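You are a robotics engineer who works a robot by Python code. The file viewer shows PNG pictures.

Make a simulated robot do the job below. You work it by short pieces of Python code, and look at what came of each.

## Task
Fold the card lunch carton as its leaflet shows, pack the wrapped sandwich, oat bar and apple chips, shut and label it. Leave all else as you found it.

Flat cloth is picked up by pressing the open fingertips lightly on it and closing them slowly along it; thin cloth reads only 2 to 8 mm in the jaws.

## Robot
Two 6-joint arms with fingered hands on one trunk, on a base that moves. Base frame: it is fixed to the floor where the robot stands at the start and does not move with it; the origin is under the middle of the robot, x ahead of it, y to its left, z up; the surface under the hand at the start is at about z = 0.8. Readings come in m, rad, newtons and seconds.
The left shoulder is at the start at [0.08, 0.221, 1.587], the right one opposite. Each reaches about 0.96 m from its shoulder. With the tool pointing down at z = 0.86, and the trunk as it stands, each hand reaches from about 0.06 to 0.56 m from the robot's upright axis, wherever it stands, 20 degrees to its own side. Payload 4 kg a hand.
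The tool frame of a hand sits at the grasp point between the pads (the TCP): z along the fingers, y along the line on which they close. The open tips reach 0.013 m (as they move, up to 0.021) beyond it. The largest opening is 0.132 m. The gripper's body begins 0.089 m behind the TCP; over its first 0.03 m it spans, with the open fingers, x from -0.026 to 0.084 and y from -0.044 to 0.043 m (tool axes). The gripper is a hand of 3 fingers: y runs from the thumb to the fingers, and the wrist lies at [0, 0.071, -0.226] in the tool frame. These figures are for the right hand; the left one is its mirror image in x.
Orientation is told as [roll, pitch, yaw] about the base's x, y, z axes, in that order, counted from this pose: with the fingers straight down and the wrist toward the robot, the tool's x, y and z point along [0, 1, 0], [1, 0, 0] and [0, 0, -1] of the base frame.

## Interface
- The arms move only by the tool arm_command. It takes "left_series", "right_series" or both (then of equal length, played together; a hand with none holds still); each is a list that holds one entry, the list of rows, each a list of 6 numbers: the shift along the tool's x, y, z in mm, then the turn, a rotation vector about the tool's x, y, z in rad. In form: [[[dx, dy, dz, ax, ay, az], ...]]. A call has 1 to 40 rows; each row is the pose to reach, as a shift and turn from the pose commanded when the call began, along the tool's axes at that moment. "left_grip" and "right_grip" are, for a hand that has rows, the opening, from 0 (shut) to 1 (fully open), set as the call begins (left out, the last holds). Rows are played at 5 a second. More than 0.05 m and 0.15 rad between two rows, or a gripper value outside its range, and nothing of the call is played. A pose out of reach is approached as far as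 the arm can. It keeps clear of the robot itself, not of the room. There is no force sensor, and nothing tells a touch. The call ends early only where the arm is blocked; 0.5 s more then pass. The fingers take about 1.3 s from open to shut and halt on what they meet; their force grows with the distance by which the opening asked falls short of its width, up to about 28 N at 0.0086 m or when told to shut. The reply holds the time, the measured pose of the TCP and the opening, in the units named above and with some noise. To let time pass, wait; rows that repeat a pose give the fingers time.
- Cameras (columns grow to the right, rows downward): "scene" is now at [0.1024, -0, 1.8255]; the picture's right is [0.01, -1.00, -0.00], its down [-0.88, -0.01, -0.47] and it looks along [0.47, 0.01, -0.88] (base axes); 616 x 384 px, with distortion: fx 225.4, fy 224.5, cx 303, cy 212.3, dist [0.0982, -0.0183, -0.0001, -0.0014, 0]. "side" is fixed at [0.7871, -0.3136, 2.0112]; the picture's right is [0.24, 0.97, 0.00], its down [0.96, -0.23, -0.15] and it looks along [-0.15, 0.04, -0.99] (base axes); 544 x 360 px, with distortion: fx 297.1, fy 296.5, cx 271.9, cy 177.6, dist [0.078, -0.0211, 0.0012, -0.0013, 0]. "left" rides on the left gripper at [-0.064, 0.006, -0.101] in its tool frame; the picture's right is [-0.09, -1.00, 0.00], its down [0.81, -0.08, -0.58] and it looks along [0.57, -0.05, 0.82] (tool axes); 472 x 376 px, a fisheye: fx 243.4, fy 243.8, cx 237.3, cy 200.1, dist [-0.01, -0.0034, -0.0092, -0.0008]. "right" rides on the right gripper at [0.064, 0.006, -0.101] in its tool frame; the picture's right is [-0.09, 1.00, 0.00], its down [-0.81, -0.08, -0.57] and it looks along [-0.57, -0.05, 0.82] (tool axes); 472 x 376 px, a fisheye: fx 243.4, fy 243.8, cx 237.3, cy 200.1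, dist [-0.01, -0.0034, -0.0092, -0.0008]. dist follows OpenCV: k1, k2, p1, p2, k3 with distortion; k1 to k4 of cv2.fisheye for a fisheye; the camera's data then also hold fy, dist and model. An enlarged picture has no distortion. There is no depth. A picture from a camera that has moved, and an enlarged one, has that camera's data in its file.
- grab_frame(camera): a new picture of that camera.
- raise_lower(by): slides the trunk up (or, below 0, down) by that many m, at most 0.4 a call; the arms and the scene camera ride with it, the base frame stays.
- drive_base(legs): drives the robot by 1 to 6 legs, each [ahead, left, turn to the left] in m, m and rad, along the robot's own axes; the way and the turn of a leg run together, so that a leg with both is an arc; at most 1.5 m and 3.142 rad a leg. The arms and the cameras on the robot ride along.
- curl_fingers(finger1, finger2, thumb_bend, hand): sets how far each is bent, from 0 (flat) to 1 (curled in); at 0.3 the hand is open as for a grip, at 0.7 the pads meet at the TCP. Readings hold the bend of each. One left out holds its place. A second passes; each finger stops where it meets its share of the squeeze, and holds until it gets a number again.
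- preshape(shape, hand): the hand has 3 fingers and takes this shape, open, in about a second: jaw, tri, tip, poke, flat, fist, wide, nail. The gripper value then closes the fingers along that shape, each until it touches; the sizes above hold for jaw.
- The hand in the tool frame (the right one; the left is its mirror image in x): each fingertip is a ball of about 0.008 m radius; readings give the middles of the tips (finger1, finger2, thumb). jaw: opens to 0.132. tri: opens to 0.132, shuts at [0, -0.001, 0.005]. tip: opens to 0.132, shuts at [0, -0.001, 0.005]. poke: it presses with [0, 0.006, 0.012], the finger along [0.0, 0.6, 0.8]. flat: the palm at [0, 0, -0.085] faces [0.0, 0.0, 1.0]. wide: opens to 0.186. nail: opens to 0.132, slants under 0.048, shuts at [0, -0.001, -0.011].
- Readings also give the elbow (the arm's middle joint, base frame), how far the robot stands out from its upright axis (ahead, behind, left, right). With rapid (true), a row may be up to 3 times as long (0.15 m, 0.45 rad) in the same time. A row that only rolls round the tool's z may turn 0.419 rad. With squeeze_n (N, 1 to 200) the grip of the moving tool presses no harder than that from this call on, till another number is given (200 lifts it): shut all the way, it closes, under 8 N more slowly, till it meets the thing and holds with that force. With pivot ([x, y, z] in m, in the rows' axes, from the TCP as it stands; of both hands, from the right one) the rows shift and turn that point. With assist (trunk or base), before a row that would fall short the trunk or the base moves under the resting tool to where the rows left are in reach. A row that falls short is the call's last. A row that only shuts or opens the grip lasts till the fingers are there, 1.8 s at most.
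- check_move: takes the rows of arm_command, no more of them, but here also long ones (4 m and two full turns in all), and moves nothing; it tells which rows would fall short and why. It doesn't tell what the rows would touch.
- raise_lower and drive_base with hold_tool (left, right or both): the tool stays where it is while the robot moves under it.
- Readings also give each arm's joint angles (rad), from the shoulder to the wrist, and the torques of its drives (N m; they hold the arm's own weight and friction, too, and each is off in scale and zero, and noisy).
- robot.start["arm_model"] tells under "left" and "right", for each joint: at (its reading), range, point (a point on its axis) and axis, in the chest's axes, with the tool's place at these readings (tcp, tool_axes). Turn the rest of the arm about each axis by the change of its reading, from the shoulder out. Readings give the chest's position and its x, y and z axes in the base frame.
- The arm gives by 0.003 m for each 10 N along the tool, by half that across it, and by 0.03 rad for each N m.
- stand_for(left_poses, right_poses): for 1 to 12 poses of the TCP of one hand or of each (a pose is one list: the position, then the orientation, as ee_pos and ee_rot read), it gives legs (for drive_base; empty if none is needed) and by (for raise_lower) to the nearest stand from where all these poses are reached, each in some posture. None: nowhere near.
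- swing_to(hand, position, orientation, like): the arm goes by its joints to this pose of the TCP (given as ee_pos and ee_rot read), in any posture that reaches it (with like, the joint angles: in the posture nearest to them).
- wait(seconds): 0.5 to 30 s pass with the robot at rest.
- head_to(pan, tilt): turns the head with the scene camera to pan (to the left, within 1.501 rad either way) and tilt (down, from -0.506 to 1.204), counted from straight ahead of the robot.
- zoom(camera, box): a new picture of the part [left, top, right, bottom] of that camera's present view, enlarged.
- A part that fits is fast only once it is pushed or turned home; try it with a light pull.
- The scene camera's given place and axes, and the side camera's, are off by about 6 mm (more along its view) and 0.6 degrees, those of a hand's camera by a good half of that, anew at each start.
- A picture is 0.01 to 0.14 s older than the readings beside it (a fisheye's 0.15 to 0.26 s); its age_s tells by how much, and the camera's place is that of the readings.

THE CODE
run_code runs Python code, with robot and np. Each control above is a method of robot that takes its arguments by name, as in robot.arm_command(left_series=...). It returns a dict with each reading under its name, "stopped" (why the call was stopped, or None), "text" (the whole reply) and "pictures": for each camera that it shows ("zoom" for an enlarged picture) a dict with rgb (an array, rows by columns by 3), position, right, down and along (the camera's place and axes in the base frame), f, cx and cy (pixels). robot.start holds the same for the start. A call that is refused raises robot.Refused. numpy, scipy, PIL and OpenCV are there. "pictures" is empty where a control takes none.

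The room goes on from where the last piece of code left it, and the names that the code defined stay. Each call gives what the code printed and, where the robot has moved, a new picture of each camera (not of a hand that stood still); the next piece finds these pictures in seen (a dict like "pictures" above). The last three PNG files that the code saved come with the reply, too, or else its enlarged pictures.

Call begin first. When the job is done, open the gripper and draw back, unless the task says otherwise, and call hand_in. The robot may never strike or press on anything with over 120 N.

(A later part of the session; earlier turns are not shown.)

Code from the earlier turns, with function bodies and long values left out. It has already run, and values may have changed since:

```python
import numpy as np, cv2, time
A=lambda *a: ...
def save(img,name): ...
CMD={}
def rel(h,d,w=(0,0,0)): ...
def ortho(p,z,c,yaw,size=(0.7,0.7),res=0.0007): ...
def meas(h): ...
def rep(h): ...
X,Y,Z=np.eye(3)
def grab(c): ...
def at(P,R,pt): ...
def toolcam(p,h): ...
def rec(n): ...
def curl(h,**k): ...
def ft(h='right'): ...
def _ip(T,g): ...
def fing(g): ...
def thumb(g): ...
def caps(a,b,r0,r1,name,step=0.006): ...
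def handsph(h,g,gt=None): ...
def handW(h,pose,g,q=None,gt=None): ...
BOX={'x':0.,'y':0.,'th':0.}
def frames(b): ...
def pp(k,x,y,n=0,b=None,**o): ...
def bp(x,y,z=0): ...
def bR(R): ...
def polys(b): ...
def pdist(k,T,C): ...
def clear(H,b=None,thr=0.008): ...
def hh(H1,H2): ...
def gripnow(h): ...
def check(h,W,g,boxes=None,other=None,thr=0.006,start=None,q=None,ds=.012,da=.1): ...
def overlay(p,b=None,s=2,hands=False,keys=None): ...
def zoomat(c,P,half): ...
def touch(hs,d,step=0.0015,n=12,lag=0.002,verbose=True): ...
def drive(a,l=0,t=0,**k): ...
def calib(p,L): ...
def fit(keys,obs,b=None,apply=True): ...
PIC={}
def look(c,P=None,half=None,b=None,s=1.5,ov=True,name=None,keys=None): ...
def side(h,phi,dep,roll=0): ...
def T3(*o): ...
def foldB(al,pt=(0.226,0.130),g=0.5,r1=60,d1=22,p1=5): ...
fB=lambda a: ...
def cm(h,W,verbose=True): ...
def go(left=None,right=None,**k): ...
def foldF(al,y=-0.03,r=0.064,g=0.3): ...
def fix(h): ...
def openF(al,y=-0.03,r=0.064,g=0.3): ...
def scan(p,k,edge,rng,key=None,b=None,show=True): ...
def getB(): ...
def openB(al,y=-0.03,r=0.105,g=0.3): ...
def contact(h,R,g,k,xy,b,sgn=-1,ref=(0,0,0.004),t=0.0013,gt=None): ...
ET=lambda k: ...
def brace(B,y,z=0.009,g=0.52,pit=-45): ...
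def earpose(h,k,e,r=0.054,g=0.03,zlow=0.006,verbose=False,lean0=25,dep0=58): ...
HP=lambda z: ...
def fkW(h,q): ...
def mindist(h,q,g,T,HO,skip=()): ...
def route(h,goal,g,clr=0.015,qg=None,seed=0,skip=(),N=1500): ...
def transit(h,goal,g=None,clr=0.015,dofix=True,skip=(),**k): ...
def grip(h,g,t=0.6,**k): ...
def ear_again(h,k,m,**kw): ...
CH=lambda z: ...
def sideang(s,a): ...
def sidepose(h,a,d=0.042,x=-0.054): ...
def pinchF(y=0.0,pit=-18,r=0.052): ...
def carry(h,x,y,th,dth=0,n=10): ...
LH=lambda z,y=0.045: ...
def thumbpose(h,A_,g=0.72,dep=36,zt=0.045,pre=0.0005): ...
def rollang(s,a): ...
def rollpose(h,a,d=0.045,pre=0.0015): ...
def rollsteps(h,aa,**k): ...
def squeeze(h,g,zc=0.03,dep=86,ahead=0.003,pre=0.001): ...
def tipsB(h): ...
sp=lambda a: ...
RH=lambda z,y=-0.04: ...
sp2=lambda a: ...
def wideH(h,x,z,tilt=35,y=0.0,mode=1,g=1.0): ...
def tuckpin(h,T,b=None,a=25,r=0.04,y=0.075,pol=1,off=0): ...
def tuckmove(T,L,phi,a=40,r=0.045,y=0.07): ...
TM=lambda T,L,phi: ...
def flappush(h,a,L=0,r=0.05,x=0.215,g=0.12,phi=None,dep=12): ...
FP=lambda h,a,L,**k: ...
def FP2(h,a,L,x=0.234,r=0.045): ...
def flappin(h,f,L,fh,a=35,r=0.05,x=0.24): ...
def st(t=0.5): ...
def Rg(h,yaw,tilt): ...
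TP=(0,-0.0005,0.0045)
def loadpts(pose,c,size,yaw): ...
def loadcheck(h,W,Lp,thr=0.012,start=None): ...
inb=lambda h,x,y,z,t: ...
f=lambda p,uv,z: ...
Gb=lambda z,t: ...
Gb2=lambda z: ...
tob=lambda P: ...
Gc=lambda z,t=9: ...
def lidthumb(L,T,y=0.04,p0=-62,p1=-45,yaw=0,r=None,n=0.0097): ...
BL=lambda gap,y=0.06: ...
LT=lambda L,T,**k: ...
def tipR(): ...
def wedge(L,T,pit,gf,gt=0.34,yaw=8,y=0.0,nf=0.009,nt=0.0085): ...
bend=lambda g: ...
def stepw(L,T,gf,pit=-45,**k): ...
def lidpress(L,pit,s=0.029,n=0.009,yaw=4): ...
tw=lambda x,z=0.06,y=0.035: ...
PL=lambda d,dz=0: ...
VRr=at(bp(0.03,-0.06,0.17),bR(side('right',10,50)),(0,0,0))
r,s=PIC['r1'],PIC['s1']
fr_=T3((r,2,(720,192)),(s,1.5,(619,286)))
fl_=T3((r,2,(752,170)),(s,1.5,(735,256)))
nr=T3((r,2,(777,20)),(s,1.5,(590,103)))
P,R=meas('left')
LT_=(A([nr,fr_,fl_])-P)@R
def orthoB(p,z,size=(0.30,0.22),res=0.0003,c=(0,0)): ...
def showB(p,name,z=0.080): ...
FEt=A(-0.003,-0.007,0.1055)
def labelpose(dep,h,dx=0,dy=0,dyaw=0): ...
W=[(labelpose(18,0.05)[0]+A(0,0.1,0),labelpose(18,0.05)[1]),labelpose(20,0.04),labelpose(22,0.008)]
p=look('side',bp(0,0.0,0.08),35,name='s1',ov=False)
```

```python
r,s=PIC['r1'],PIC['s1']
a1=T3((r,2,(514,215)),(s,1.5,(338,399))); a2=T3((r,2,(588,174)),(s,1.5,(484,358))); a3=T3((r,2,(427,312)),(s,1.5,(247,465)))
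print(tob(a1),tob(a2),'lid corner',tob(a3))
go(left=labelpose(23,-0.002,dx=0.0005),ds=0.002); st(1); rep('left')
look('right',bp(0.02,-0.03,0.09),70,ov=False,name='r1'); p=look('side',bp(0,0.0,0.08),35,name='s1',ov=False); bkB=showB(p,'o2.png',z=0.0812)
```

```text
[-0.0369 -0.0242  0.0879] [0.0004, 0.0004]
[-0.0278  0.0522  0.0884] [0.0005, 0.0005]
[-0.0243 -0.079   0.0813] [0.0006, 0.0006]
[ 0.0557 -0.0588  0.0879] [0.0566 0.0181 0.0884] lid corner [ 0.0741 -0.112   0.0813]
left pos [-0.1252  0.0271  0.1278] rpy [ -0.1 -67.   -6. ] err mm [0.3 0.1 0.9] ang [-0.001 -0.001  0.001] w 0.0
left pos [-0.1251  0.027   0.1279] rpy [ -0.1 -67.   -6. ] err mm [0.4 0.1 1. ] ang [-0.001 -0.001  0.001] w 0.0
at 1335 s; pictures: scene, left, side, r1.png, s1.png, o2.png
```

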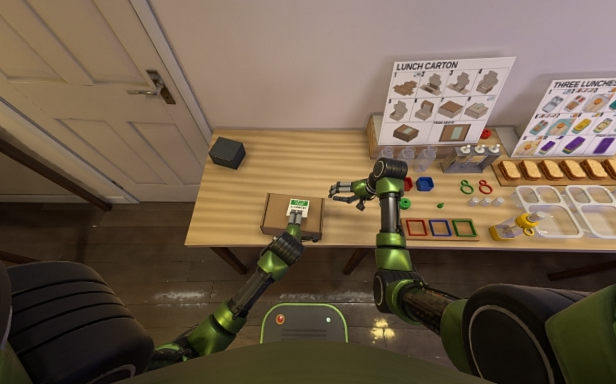

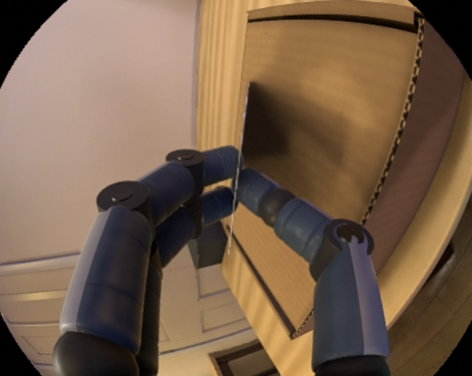

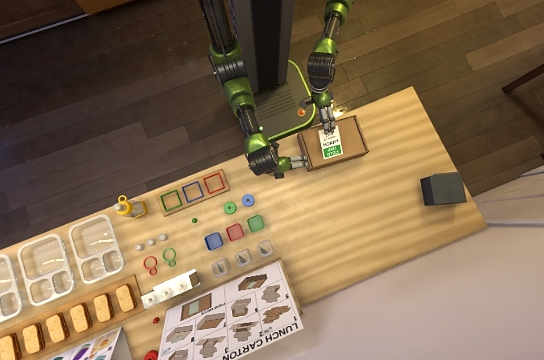

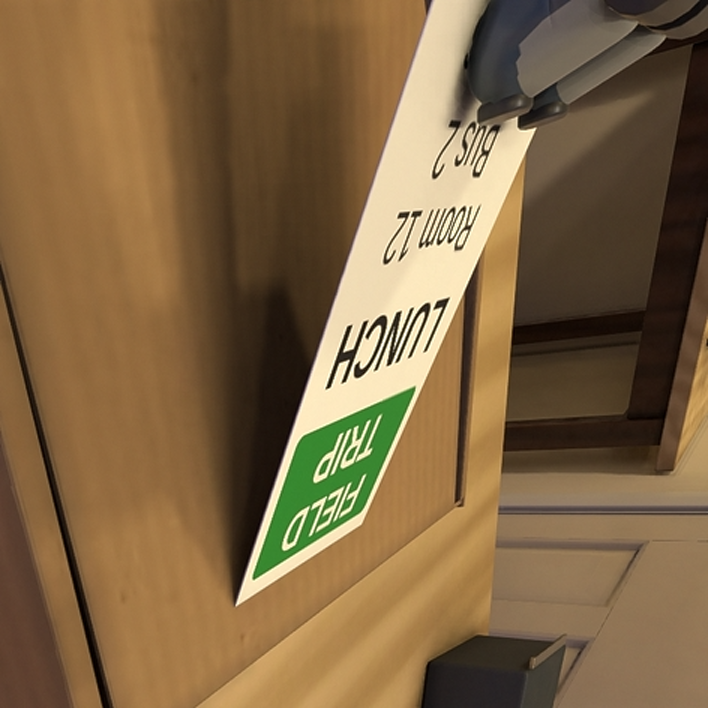

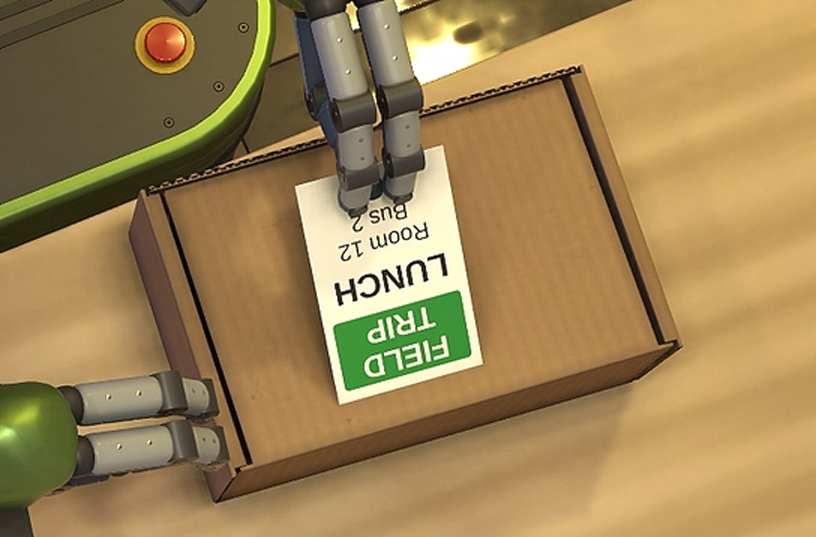

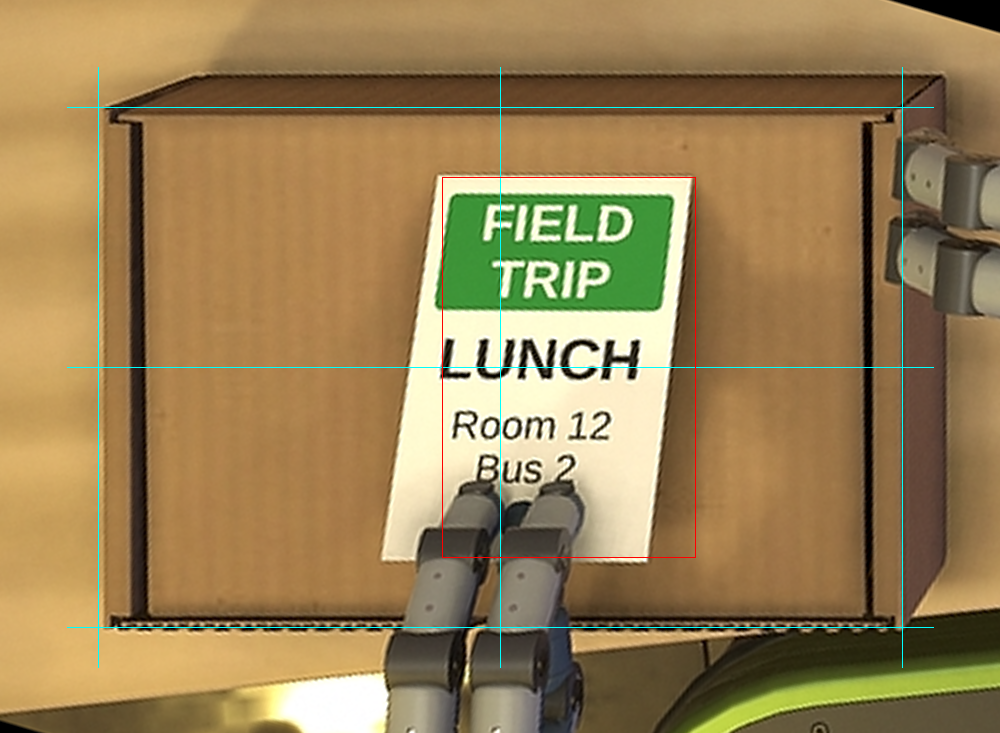

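```python
tp=tob(CMD['left'][0]+CMD['left'][1]@A(TP)); print(tp)
Rr=np.hypot(0.0565-tp[0],tp[2]-0.0812); print(Rr,np.degrees(np.arcsin((tp[2]-0.0812)/Rr)))
def pinchpose(th,dep,dx=0,dy=-0.001):
    t=np.radians(th); return at(bp(0.0555+dx-Rr*np.cos(t),tp[1]+dy,0.0812+Rr*np.sin(t)),bR(side('left',90,dep)),TP)
W=[pinchpose(22,24),pinchpose(18,25),pinchpose(15,26)]
check('left',W,0.0,thr=0.012)
go(left=W,ds=0.002); st(1); rep('left')
look('right',bp(0.02,-0.03,0.09),80,ov=False,name='r1'); p=look('side',bp(0,0.0,0.08),35,name='s1',ov=False); bkB=showB(p,'o2.png',z=0.0812)
```

```text
[-0.0339 -0.0175  0.1246]
0.10027821298766748 25.645126636978922
left ikerr 0.0000 margin 0.57 jump 0.02 q [-0.68 -0.29  0.    1.98 -0.23 -1.34  0.59] hands 119 ftip/ftip {'tmid-F': '6@2', 'ttip-F': '7@2', 'tmid-L': '9@2', 'ttip-L': '10@2', 'tmid-T': '9@2', 'ttip-T': '10@2'}
left pos [-0.1318  0.0261  0.1113] rpy [  0.2 -64.3  -6.1] err mm [ 1.1 -0.7  1.7] ang [ 0.001 -0.005  0.005] w 0.0
left pos [-0.1317  0.0261  0.1114] rpy [  0.2 -64.3  -6.1] err mm [ 1.2 -0.7  1.8] ang [ 0.001 -0.005  0.005] w 0.0
at 1339 s; pictures: scene, left, side, r1.png, s1.png, o2.png
```

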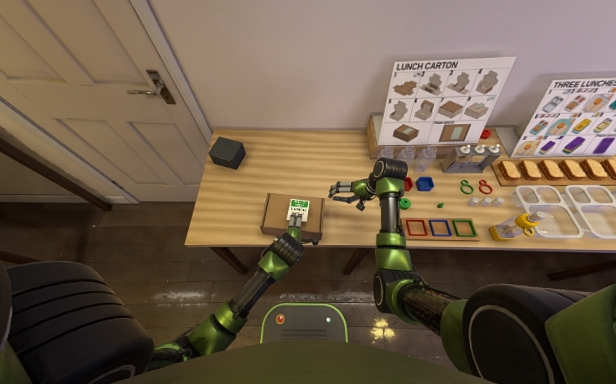

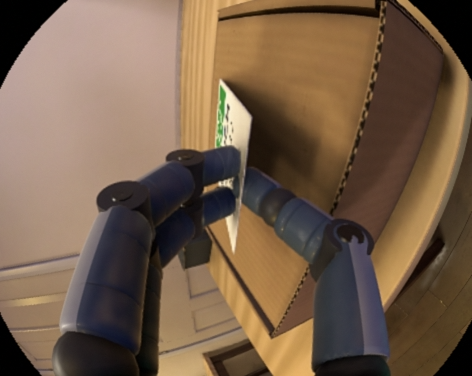

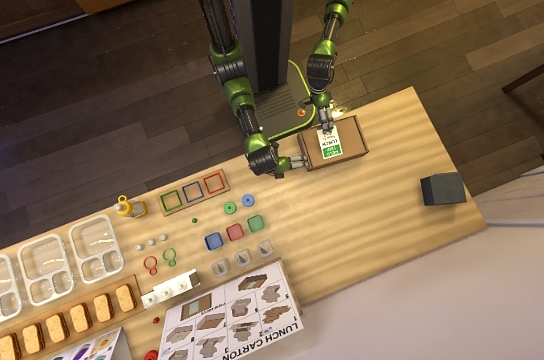

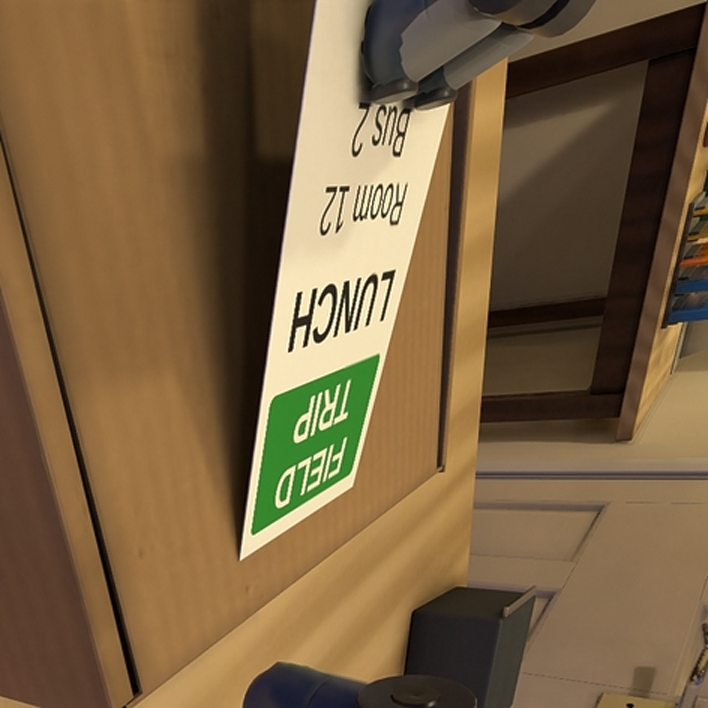

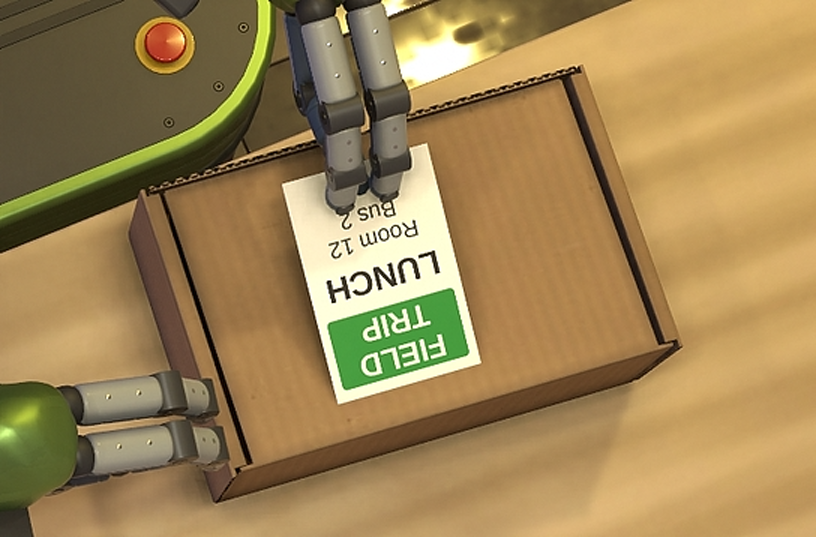

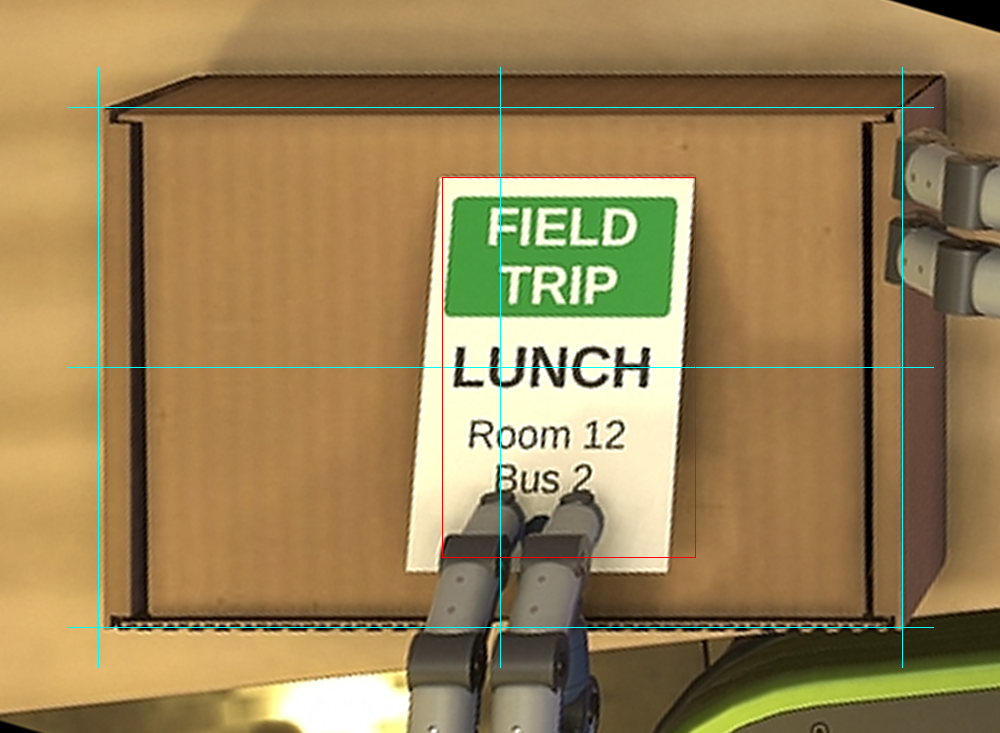

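```python
go(left=pinchpose(12.5,27.5),ds=0.002,quiet=True)
GP=0.3
def press(x,z,y=-0.0205,tilt=14,g=GP):
    R=wideH('right',0,0,tilt,g=g)[1]; c=(fing(g)+A(-0.012,0,0)+thumb(g))/2
    return at(bp(x,y,z+0.008),R,c)
P,R=press(0.047,0.083); print([tob(P+R@t) for t in(fing(GP)+.012*X,fing(GP)-.012*X,thumb(GP))])
grip('right',GP)
transit('right',press(0.05,0.125,y=-0.04),GP,clr=0.02)
check('right',[press(0.047,0.10),press(0.047,0.082)],GP,thr=0.01)
go(right=press(0.047,0.095),ds=0.01); fix('right'); print(tipsB('right'))
look('right',ov=False,name='r1',s=2); look('left',ov=False,name='l1')
```

```text
[array([ 0.0699, -0.0445,  0.0962]), array([ 0.0471, -0.0494,  0.0905]), array([0.0469, 0.0084, 0.0915])]
right pos [-0.0353 -0.0046  0.1389] rpy [ 13.7  -2.9 -84.5] err mm [ 0.5 -0.   0.1] ang [-0.001  0.     0.   ] w 0.0395
  q [-0.35  0.24  0.    1.68  0.57 -1.53  1.82] 23 rows
right ikerr 0.0000 margin 0.51 jump 0.03 q [-0.39  0.24  0.    1.55  0.57 -1.4   1.78] hands 48 box/fprox {'ftip-L': '1@1', 'ftip-B': '6@1', 'ttip-L': '2@1'}
right pos [-0.0376  0.0159  0.1085] rpy [ 13.7  -2.9 -84.5] err mm [-0.9  0.8 -0.3] ang [-0.001  0.     0.   ] w 0.0395
right pos [-0.0372  0.0142  0.1089] rpy [ 13.7  -2.9 -84.5] err mm [-0.5 -0.9  0.1] ang [-0.001  0.     0.   ] w 0.0395
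[[0.0695, -0.0454, 0.1079], [0.0472, -0.0509, 0.1012], [0.0469, 0.0072, 0.1028]]
at 1351 s; pictures: scene, right, left, side, r1.png, l1.png
```

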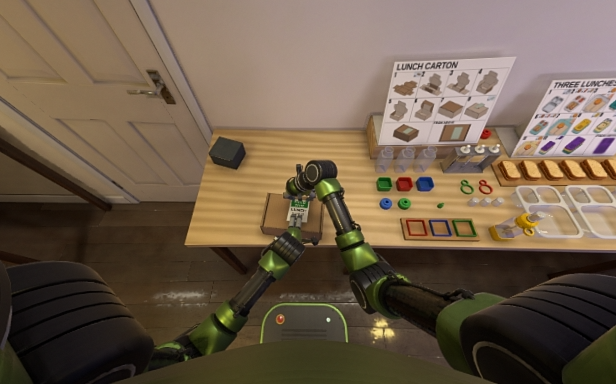

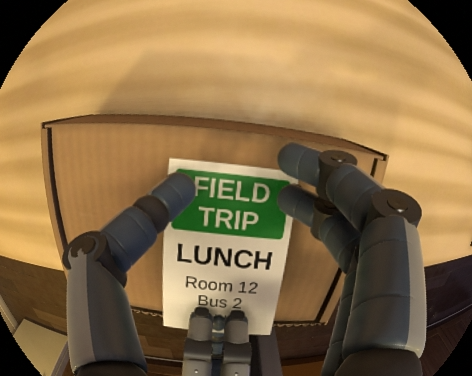

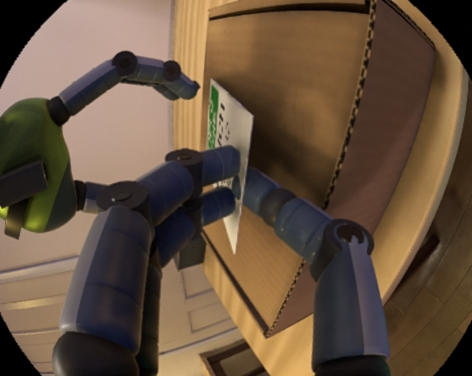

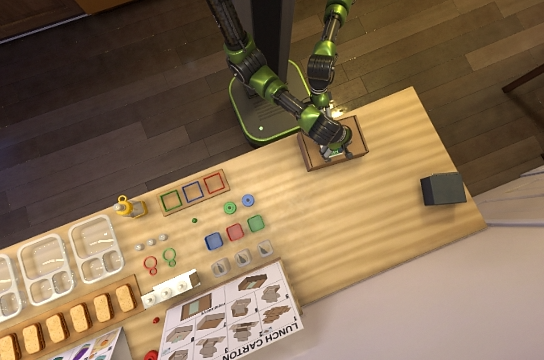

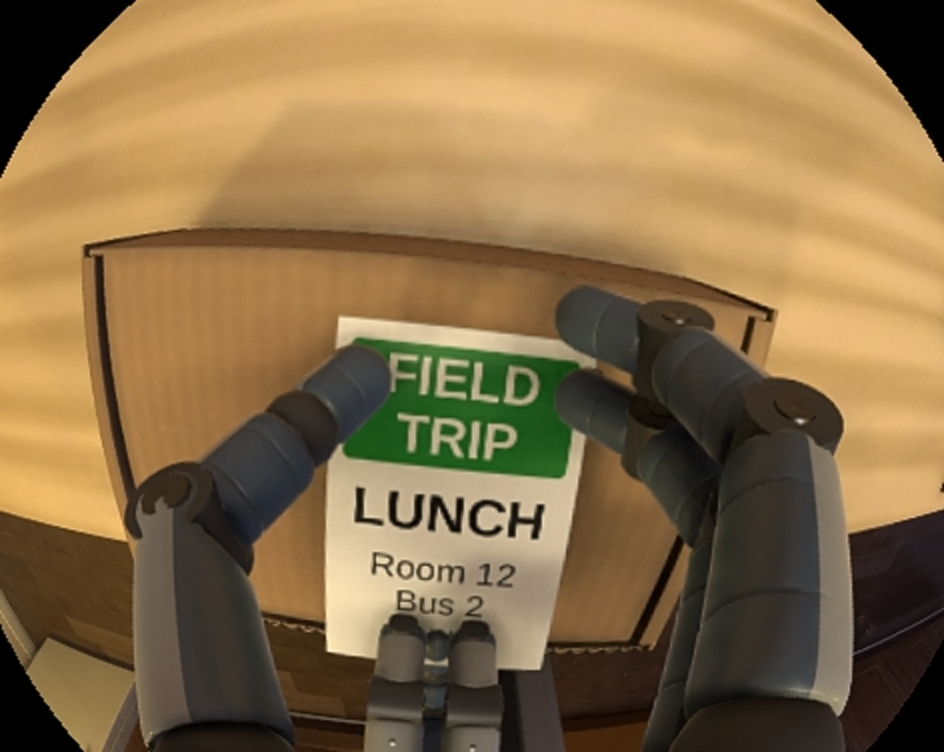

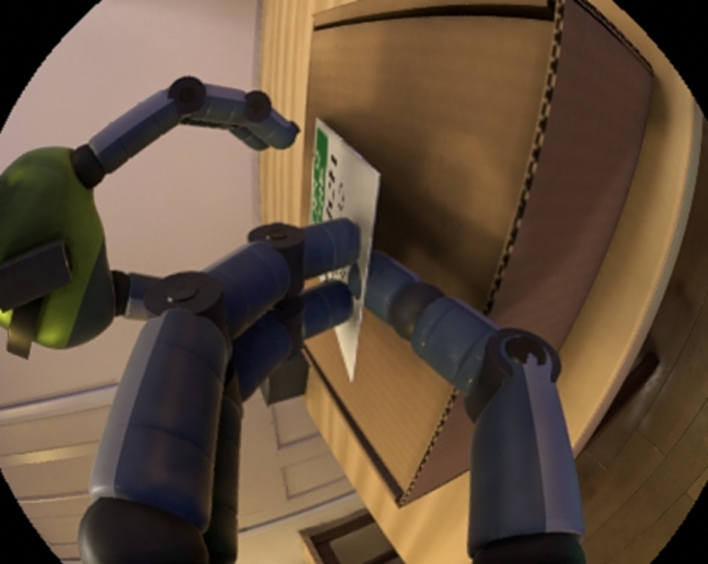

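```python
go(right=press(0.047,0.085),ds=0.003,quiet=True); go(right=press(0.047,0.0788),ds=0.002); st(1); rep('right'); print(tipsB('right'))
look('left',ov=False,name='l0')
curl('left',finger1=0.6,finger2=0.6); st(.5)
look('left',ov=False,name='l1'); look('right',ov=False,name='r1',s=2)
```

```text
right pos [-0.0359  0.0174  0.0982] rpy [ 13.9  -2.5 -84.6] err mm [0.9 2.2 5.6] ang [ 0.008 -0.003 -0.001] w 0.0382
right pos [-0.0355  0.0151  0.0988] rpy [ 13.8  -2.6 -84.5] err mm [ 1.2 -0.   6.2] ang [ 0.005 -0.001  0.   ] w 0.0412
[[0.071, -0.0444, 0.0976], [0.0482, -0.0487, 0.0923], [0.0479, 0.009, 0.0939]]
{'finger1': 0.6, 'finger2': 0.6} [[-0.0123, 0.0234, 0.006], [0.0119, 0.0236, 0.0055], [-0.0002, -0.0091, 0.0036]] [0.61, 0.61, 0.7] None
at 1356 s; pictures: scene, right, left, side, l0.png, l1.png, r1.png
```

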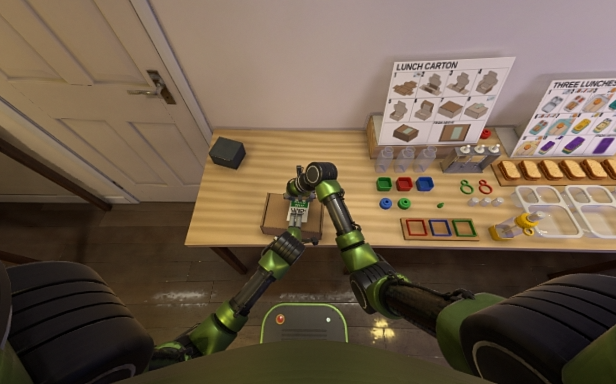

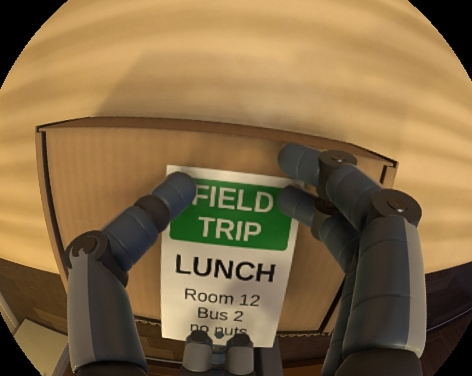

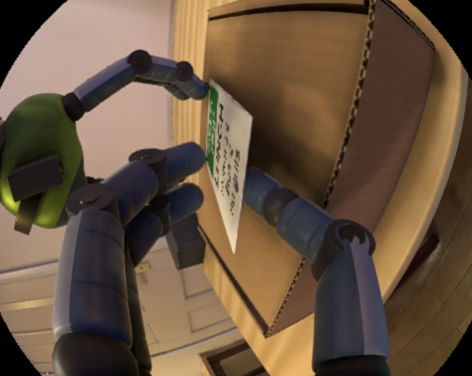

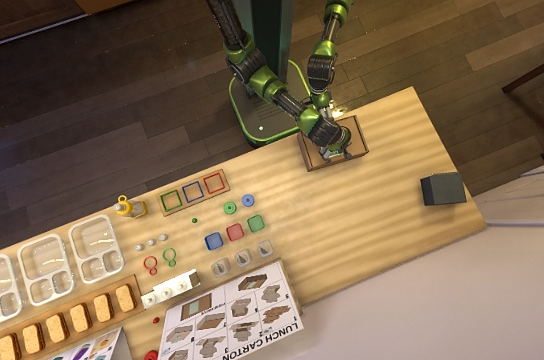

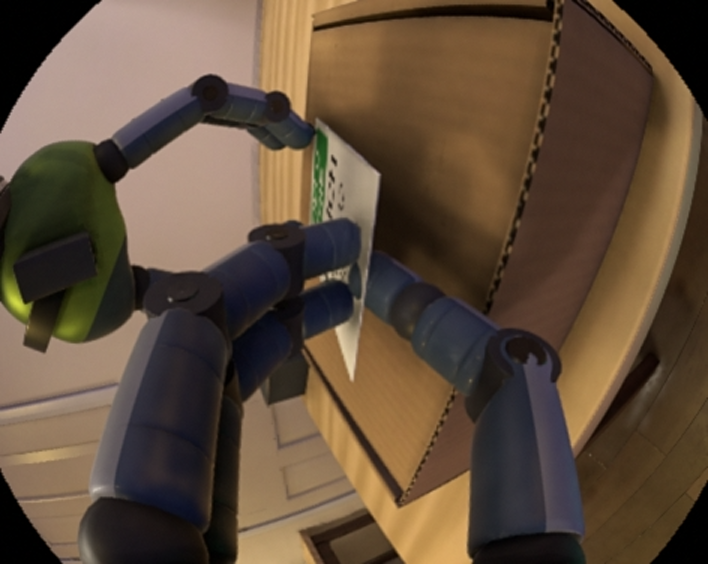

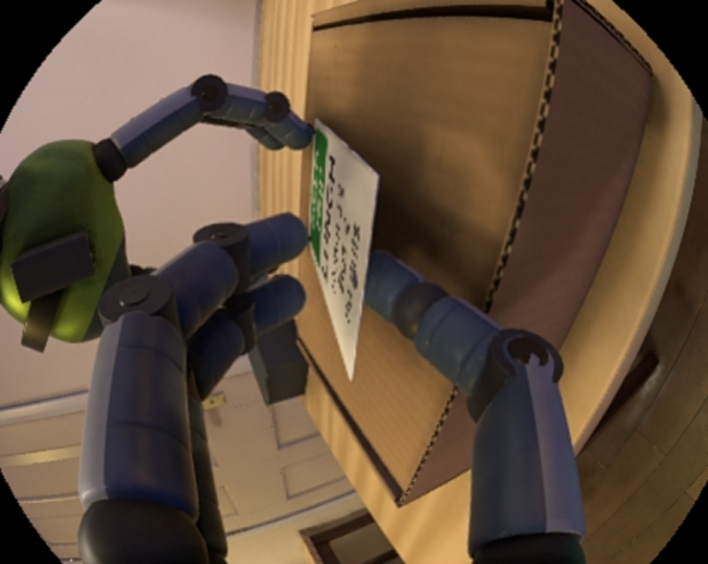

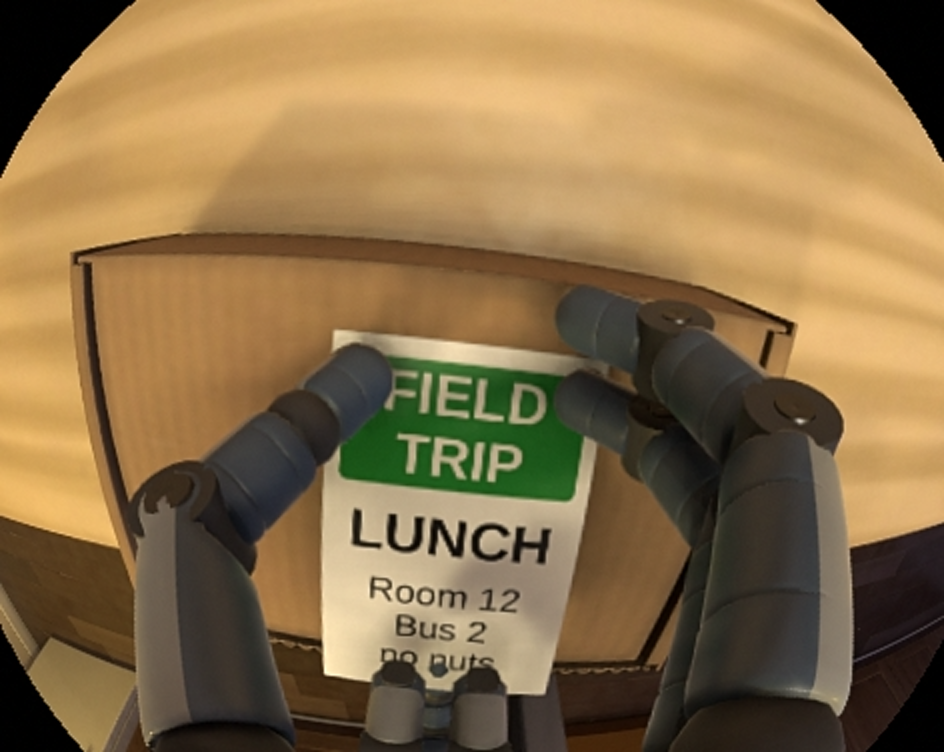

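```python
go(right=press(0.047,0.0805),ds=0.002,quiet=True)
bx=bR(np.eye(3))[:,0]
print(tipsB('left'))
go(left=[rel('left',-0.008*bx+A(0,0,-0.001)),rel('left',-0.016*bx+A(0,0,-0.001)),rel('left',-0.03*bx+A(0,0,0.002))],ds=0.002); st(1); rep('right'); print(tipsB('right'))
go(left=rel('left',-0.02*bx+A(0,0,0.02)),ds=0.01); st(.5)
look('left',ov=False,name='l1'); p=look('right',ov=False,name='r1',s=2); showB(p,'o1.png',z=0.0805)
```

```text
[[-0.0298, -0.032, 0.1248], [-0.0302, -0.0078, 0.1252], [-0.0469, -0.02, 0.0971]]
left pos [-0.1636  0.0301  0.1086] rpy [ -0.2 -62.6  -5.8] err mm [0.1 0.1 1.2] ang [-0.001 -0.001  0.004] w 0.0187
right pos [-0.0359  0.0162  0.0958] rpy [ 13.7  -2.5 -84.5] err mm [0.8 1.  1.5] ang [0.006 0.001 0.   ] w 0.0375
[[0.07, -0.0431, 0.0947], [0.0478, -0.0485, 0.0893], [0.0477, 0.0084, 0.0898]]
left pos [-0.1843  0.0326  0.1298] rpy [ -0.2 -62.5  -5.7] err mm [-0.7  0.4  2.4] ang [-0.002  0.     0.005] w 0.0187
at 1364 s; pictures: scene, left, side, l1.png, r1.png, o1.png
```

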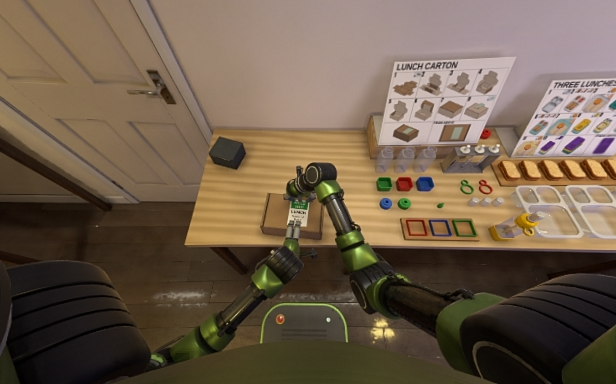

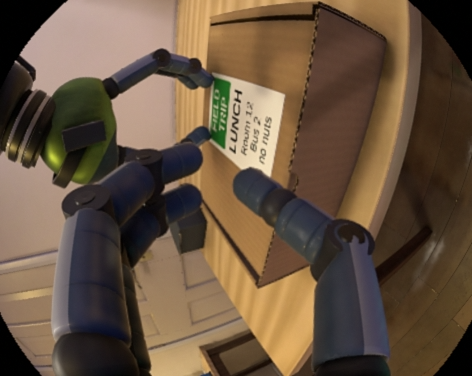

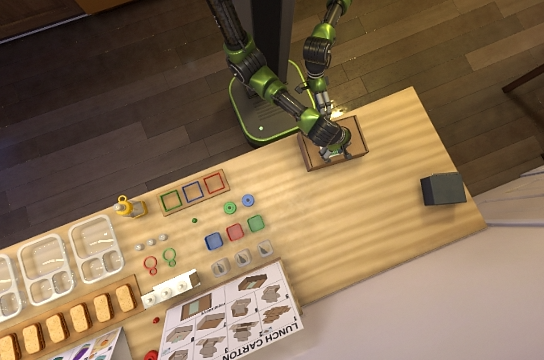

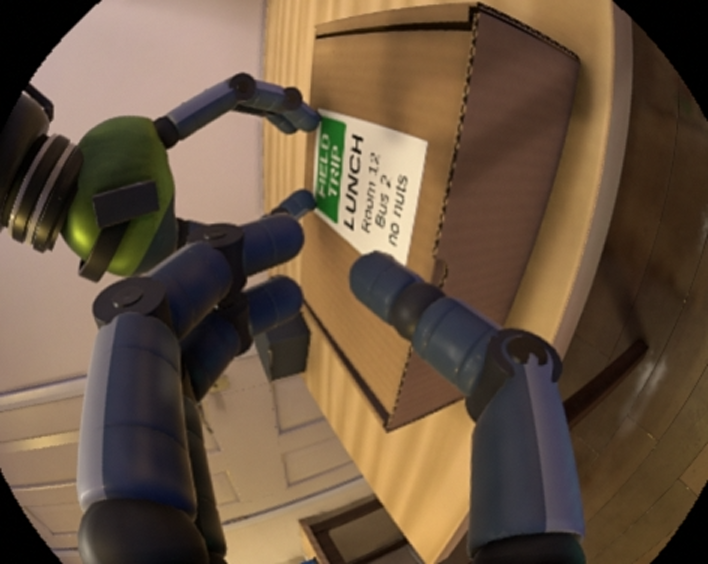

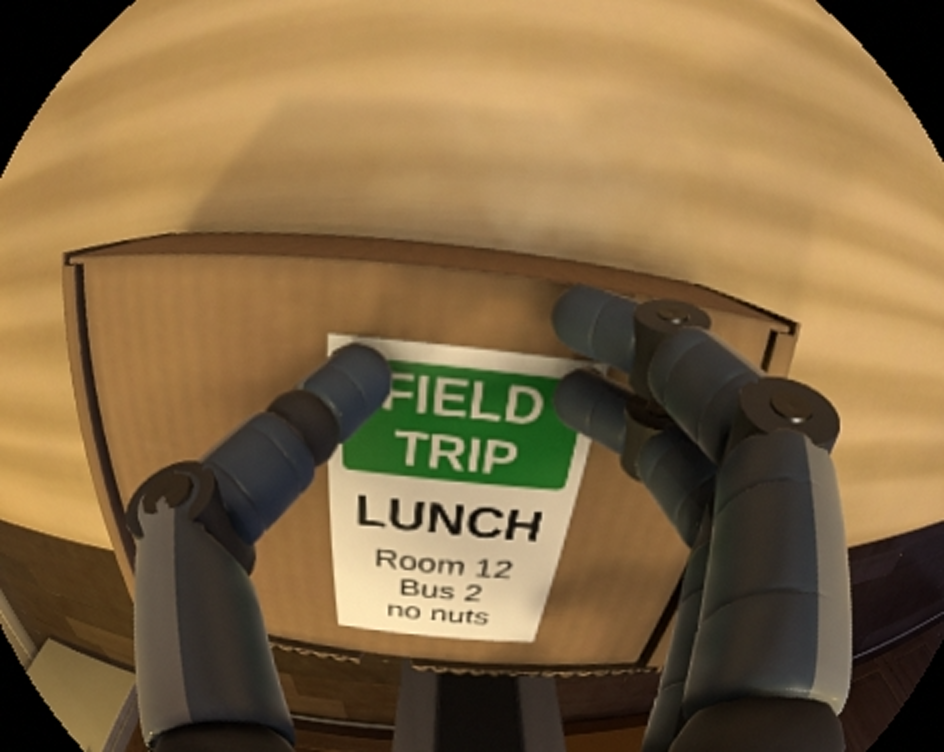

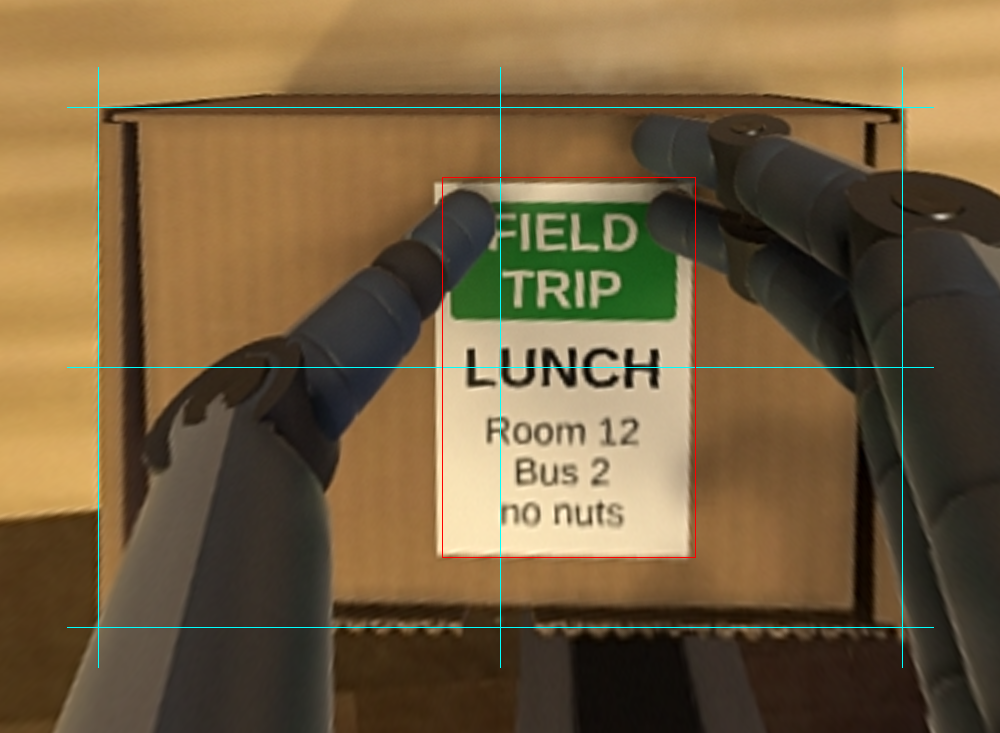

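```python
W=[at(bp(-0.08,0.12,0.14),bR(side('left',80,28)),TP),at(bp(-0.02,0.22,0.13),bR(side('left',30,25)),TP)]
check('left',W,0.15,thr=0.015); go(left=W); grip('left',0.6)
def dab(x,y=-0.019,g=GP,zs=None,dz=0.003):
    zs=0.0815-(0.075-x)*0.028 if zs is None else zs
    go(right=press(x,zs+0.008,y=y,g=g),ds=0.015,quiet=True)
    go(right=press(x,zs-dz,y=y,g=g),ds=0.003,quiet=True); st(1.2)
    P,R=meas('right'); print('x',x,'err',(1000*(P-CMD['right'][0])).round(1),'tips z',[t[2] for t in tipsB('right')])
    go(right=press(x,zs+0.008,y=y,g=g),ds=0.006,quiet=True)
go(right=press(0.047,0.0785),ds=0.002,quiet=True); st(1.2); rep('right')
go(right=press(0.047,0.09),ds=0.006,quiet=True)
dab(0.022); dab(0.0)
look('left',bp(0,0,0.07),90,ov=False,name='l1')
```

```text
left ikerr 0.0000 margin 0.23 jump 0.18 q [ 0.53  0.09  0.    1.66  0.44 -1.78 -1.59] hands 65 fmid/box {}
left pos [-0.0864  0.2641  0.1341] rpy [ -0.1 -65.1 -65.9] err mm [-2.5 -0.6  1.7] ang [-0.002  0.     0.002] w 0.0187
right pos [-0.0366  0.015   0.0954] rpy [ 13.6  -2.6 -84.5] err mm [ 0.1 -0.2  3.1] ang [0.004 0.002 0.   ] w 0.039
x 0.022 err [0.1 0.4 3.5] tips z [0.0932, 0.0866, 0.0897]
x 0.0 err [2.1 1.5 3.9] tips z [0.0931, 0.0874, 0.0895]
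at 1380 s; pictures: scene, right, left, side, l1.png
```

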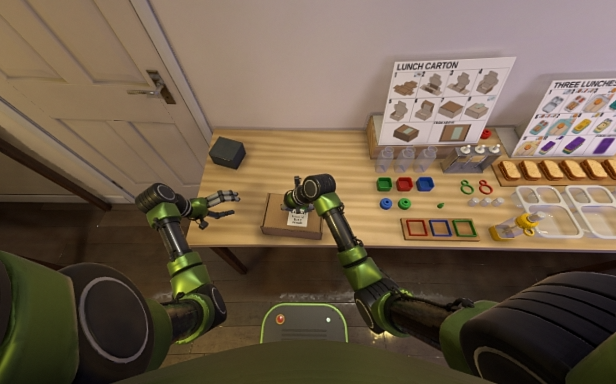

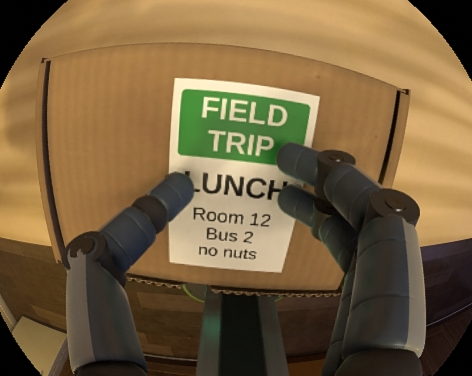

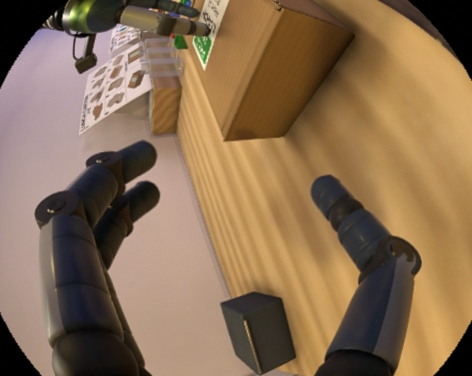

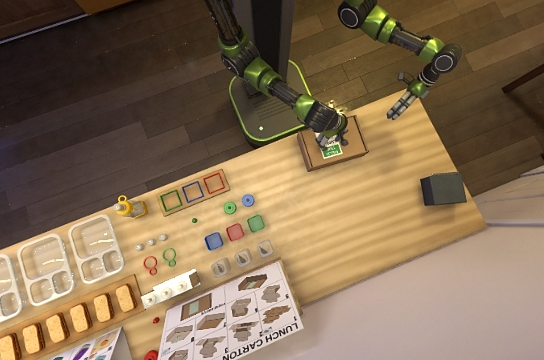

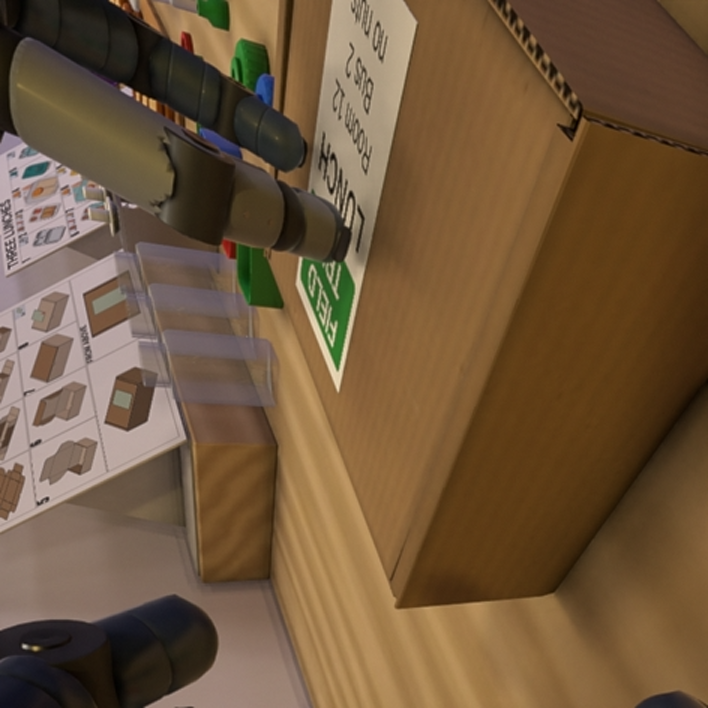

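```python
dab(-0.024); dab(-0.047)
grip('right',0.08)
for x in(-0.04,0.0,0.04): dab(x,g=0.08)
def labelmeas(name):
    p=grab('right'); img,bk_,px=orthoB(p,0.080,size=(0.26,0.18),res=0.00025)
    save(img,name); return img
grip('right',GP)
go(right=press(0.0,0.10,y=-0.019),ds=0.015); st(.6); I0=labelmeas('m0.png')
go(right=press(0.0,0.0785,y=-0.019),ds=0.003,quiet=True); st(.5)
go(right=press(0.0,0.0785,y=-0.025),ds=0.001); st(.5)
go(right=press(0.0,0.10,y=-0.025),ds=0.006,quiet=True); go(right=press(0.0,0.10,y=-0.019)); st(.6); I1=labelmeas('m1.png')
```

```text
x -0.024 err [0.6 1.3 4.8] tips z [0.0932, 0.0876, 0.0896]
x -0.047 err [0.1 0.8 3.9] tips z [0.0918, 0.0864, 0.0877]
x -0.04 err [0.4 1.5 4.4] tips z [0.0927, 0.0873, 0.0882]
x 0.0 err [1.5 3.1 4.6] tips z [0.094, 0.0878, 0.0895]
x 0.04 err [1.2 0.7 4.6] tips z [0.0952, 0.0897, 0.0905]
right pos [-0.0823  0.0229  0.1149] rpy [ 13.6  -2.6 -84.6] err mm [1.  1.3 1.1] ang [ 0.004  0.002 -0.002] w 0.0389
right pos [-0.082  0.017  0.095] rpy [ 13.8  -2.5 -84.8] err mm [1.9 1.3 2.7] ang [ 0.006 -0.    -0.005] w 0.0387
right pos [-0.0841  0.0227  0.1143] rpy [ 13.6  -2.6 -84.6] err mm [-0.8  1.1  0.5] ang [ 0.004  0.002 -0.001] w 0.0395
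at 1413 s; pictures: scene, right, side, m0.png, m1.png
```

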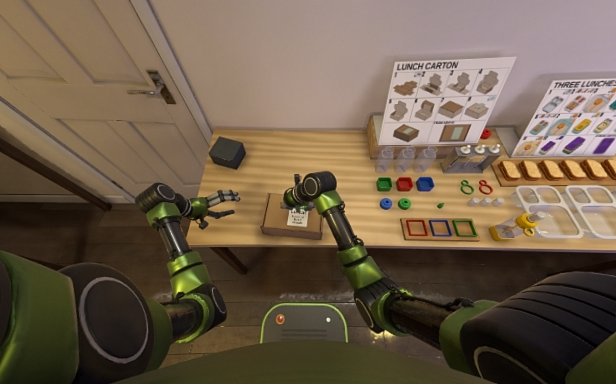

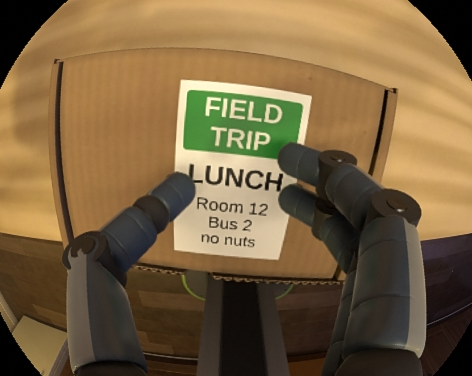

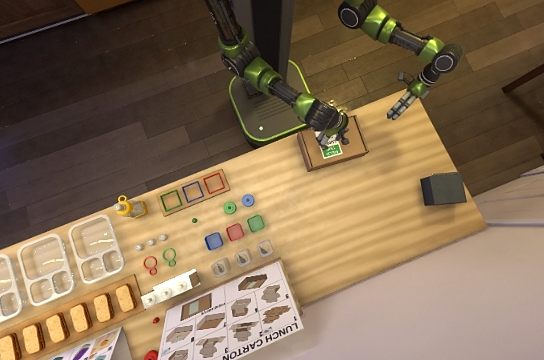

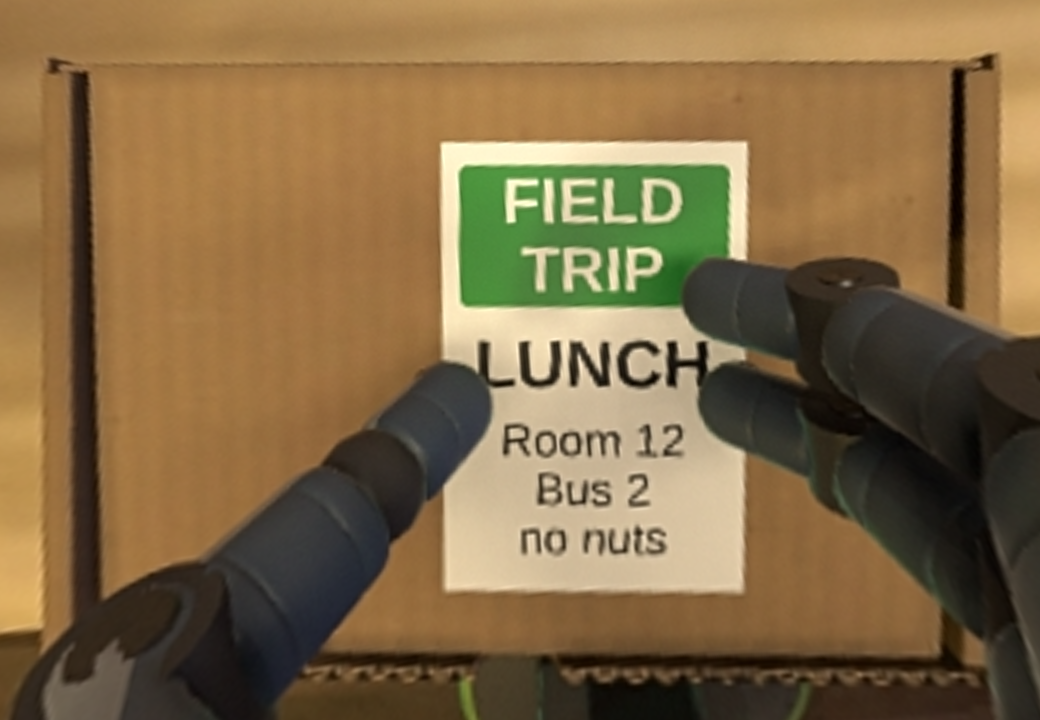

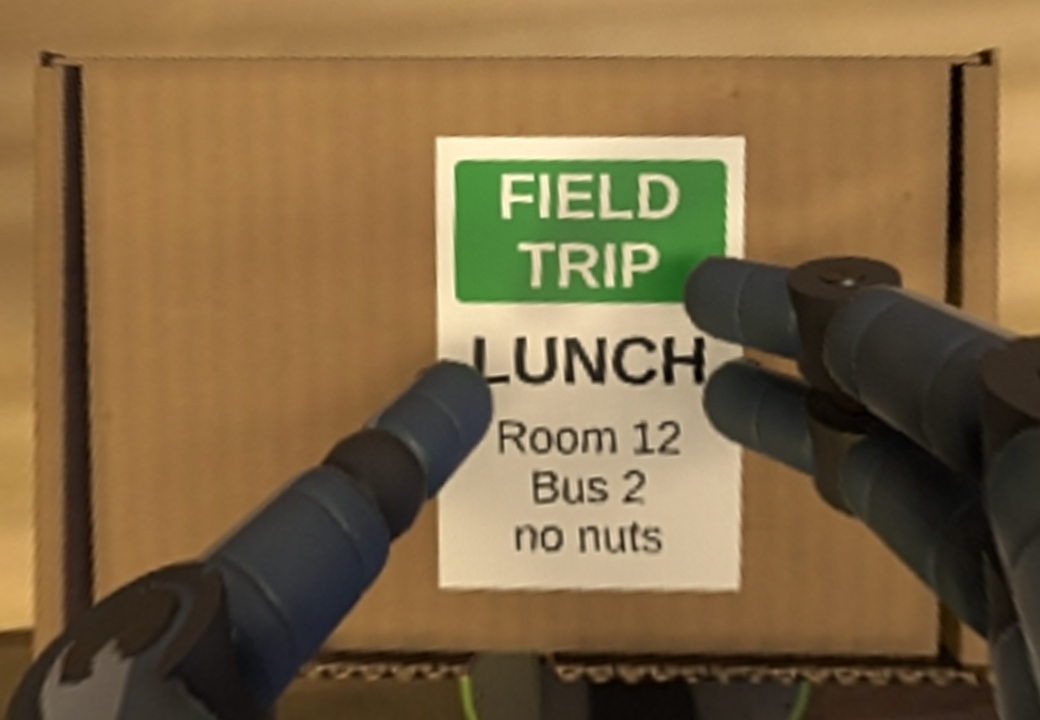

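```python
go(right=press(-0.01,0.15,y=-0.05,tilt=25),ds=0.02)
W=[at(A(-0.14,-0.24,0.2),Rg('right',5,45),TP)]; check('right',W,1.0,thr=0.04); go(right=W)
grip('right',1.0)
W=[at(A(-0.13,0.30,0.19),side('left',65,22),TP)]; check('left',W,1.0,thr=0.04); go(left=W)
grip('left',1.0,squeeze_n=200)
st(15)
p0=robot.start['pictures']['side']['rgb']; p1=robot.grab_frame(camera='side')['pictures']['side']['rgb']
save(np.concatenate([cv2.resize(p0,None,fx=1.6,fy=1.6),cv2.resize(p1,None,fx=1.6,fy=1.6)],0),'cmp.png')
d=np.abs(cv2.GaussianBlur(p0,(3,3),0).astype(int)-cv2.GaussianBlur(p1,(3,3),0).astype(int)).max(2); save(cv2.resize(np.clip(d*4,0,255).astype(np.uint8),None,fx=2,fy=2),'diff.png')
look('scene',bp(0,0,0.05),30,ov=False,name='fin')
```

```text
right pos [-0.0963 -0.0088  0.1644] rpy [ 24.4  -5.  -85.4] err mm [ 1.4 -0.9 -0.2] ang [-0.     0.003 -0.002] w 0.0396
right ikerr 0.0000 margin 0.28 jump 0.05 q [ 0.43 -0.34  0.    2.28  0.98 -1.63  0.98] hands 168 ttip/ftip {}
right pos [-0.1432 -0.2411  0.2024] rpy [ 44.8   0.4 -85.1] err mm [-0.  -0.3 -0.8] ang [ 0.007  0.004 -0.001] w 0.0396
left ikerr 0.0000 margin 0.24 jump 0.08 q [ 0.65 -0.28  0.    2.18  0.43 -1.64 -0.99] hands 255 forearm/forearm {}
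left pos [-0.1334  0.3005  0.1947] rpy [  0.6 -68.1 -25.3] err mm [ 0.2 -1.1  2.6] ang [ 0.003 -0.003  0.004] w 0.0781
at 1438 s; pictures: scene, right, left, side, cmp.png, diff.png, fin.png
```

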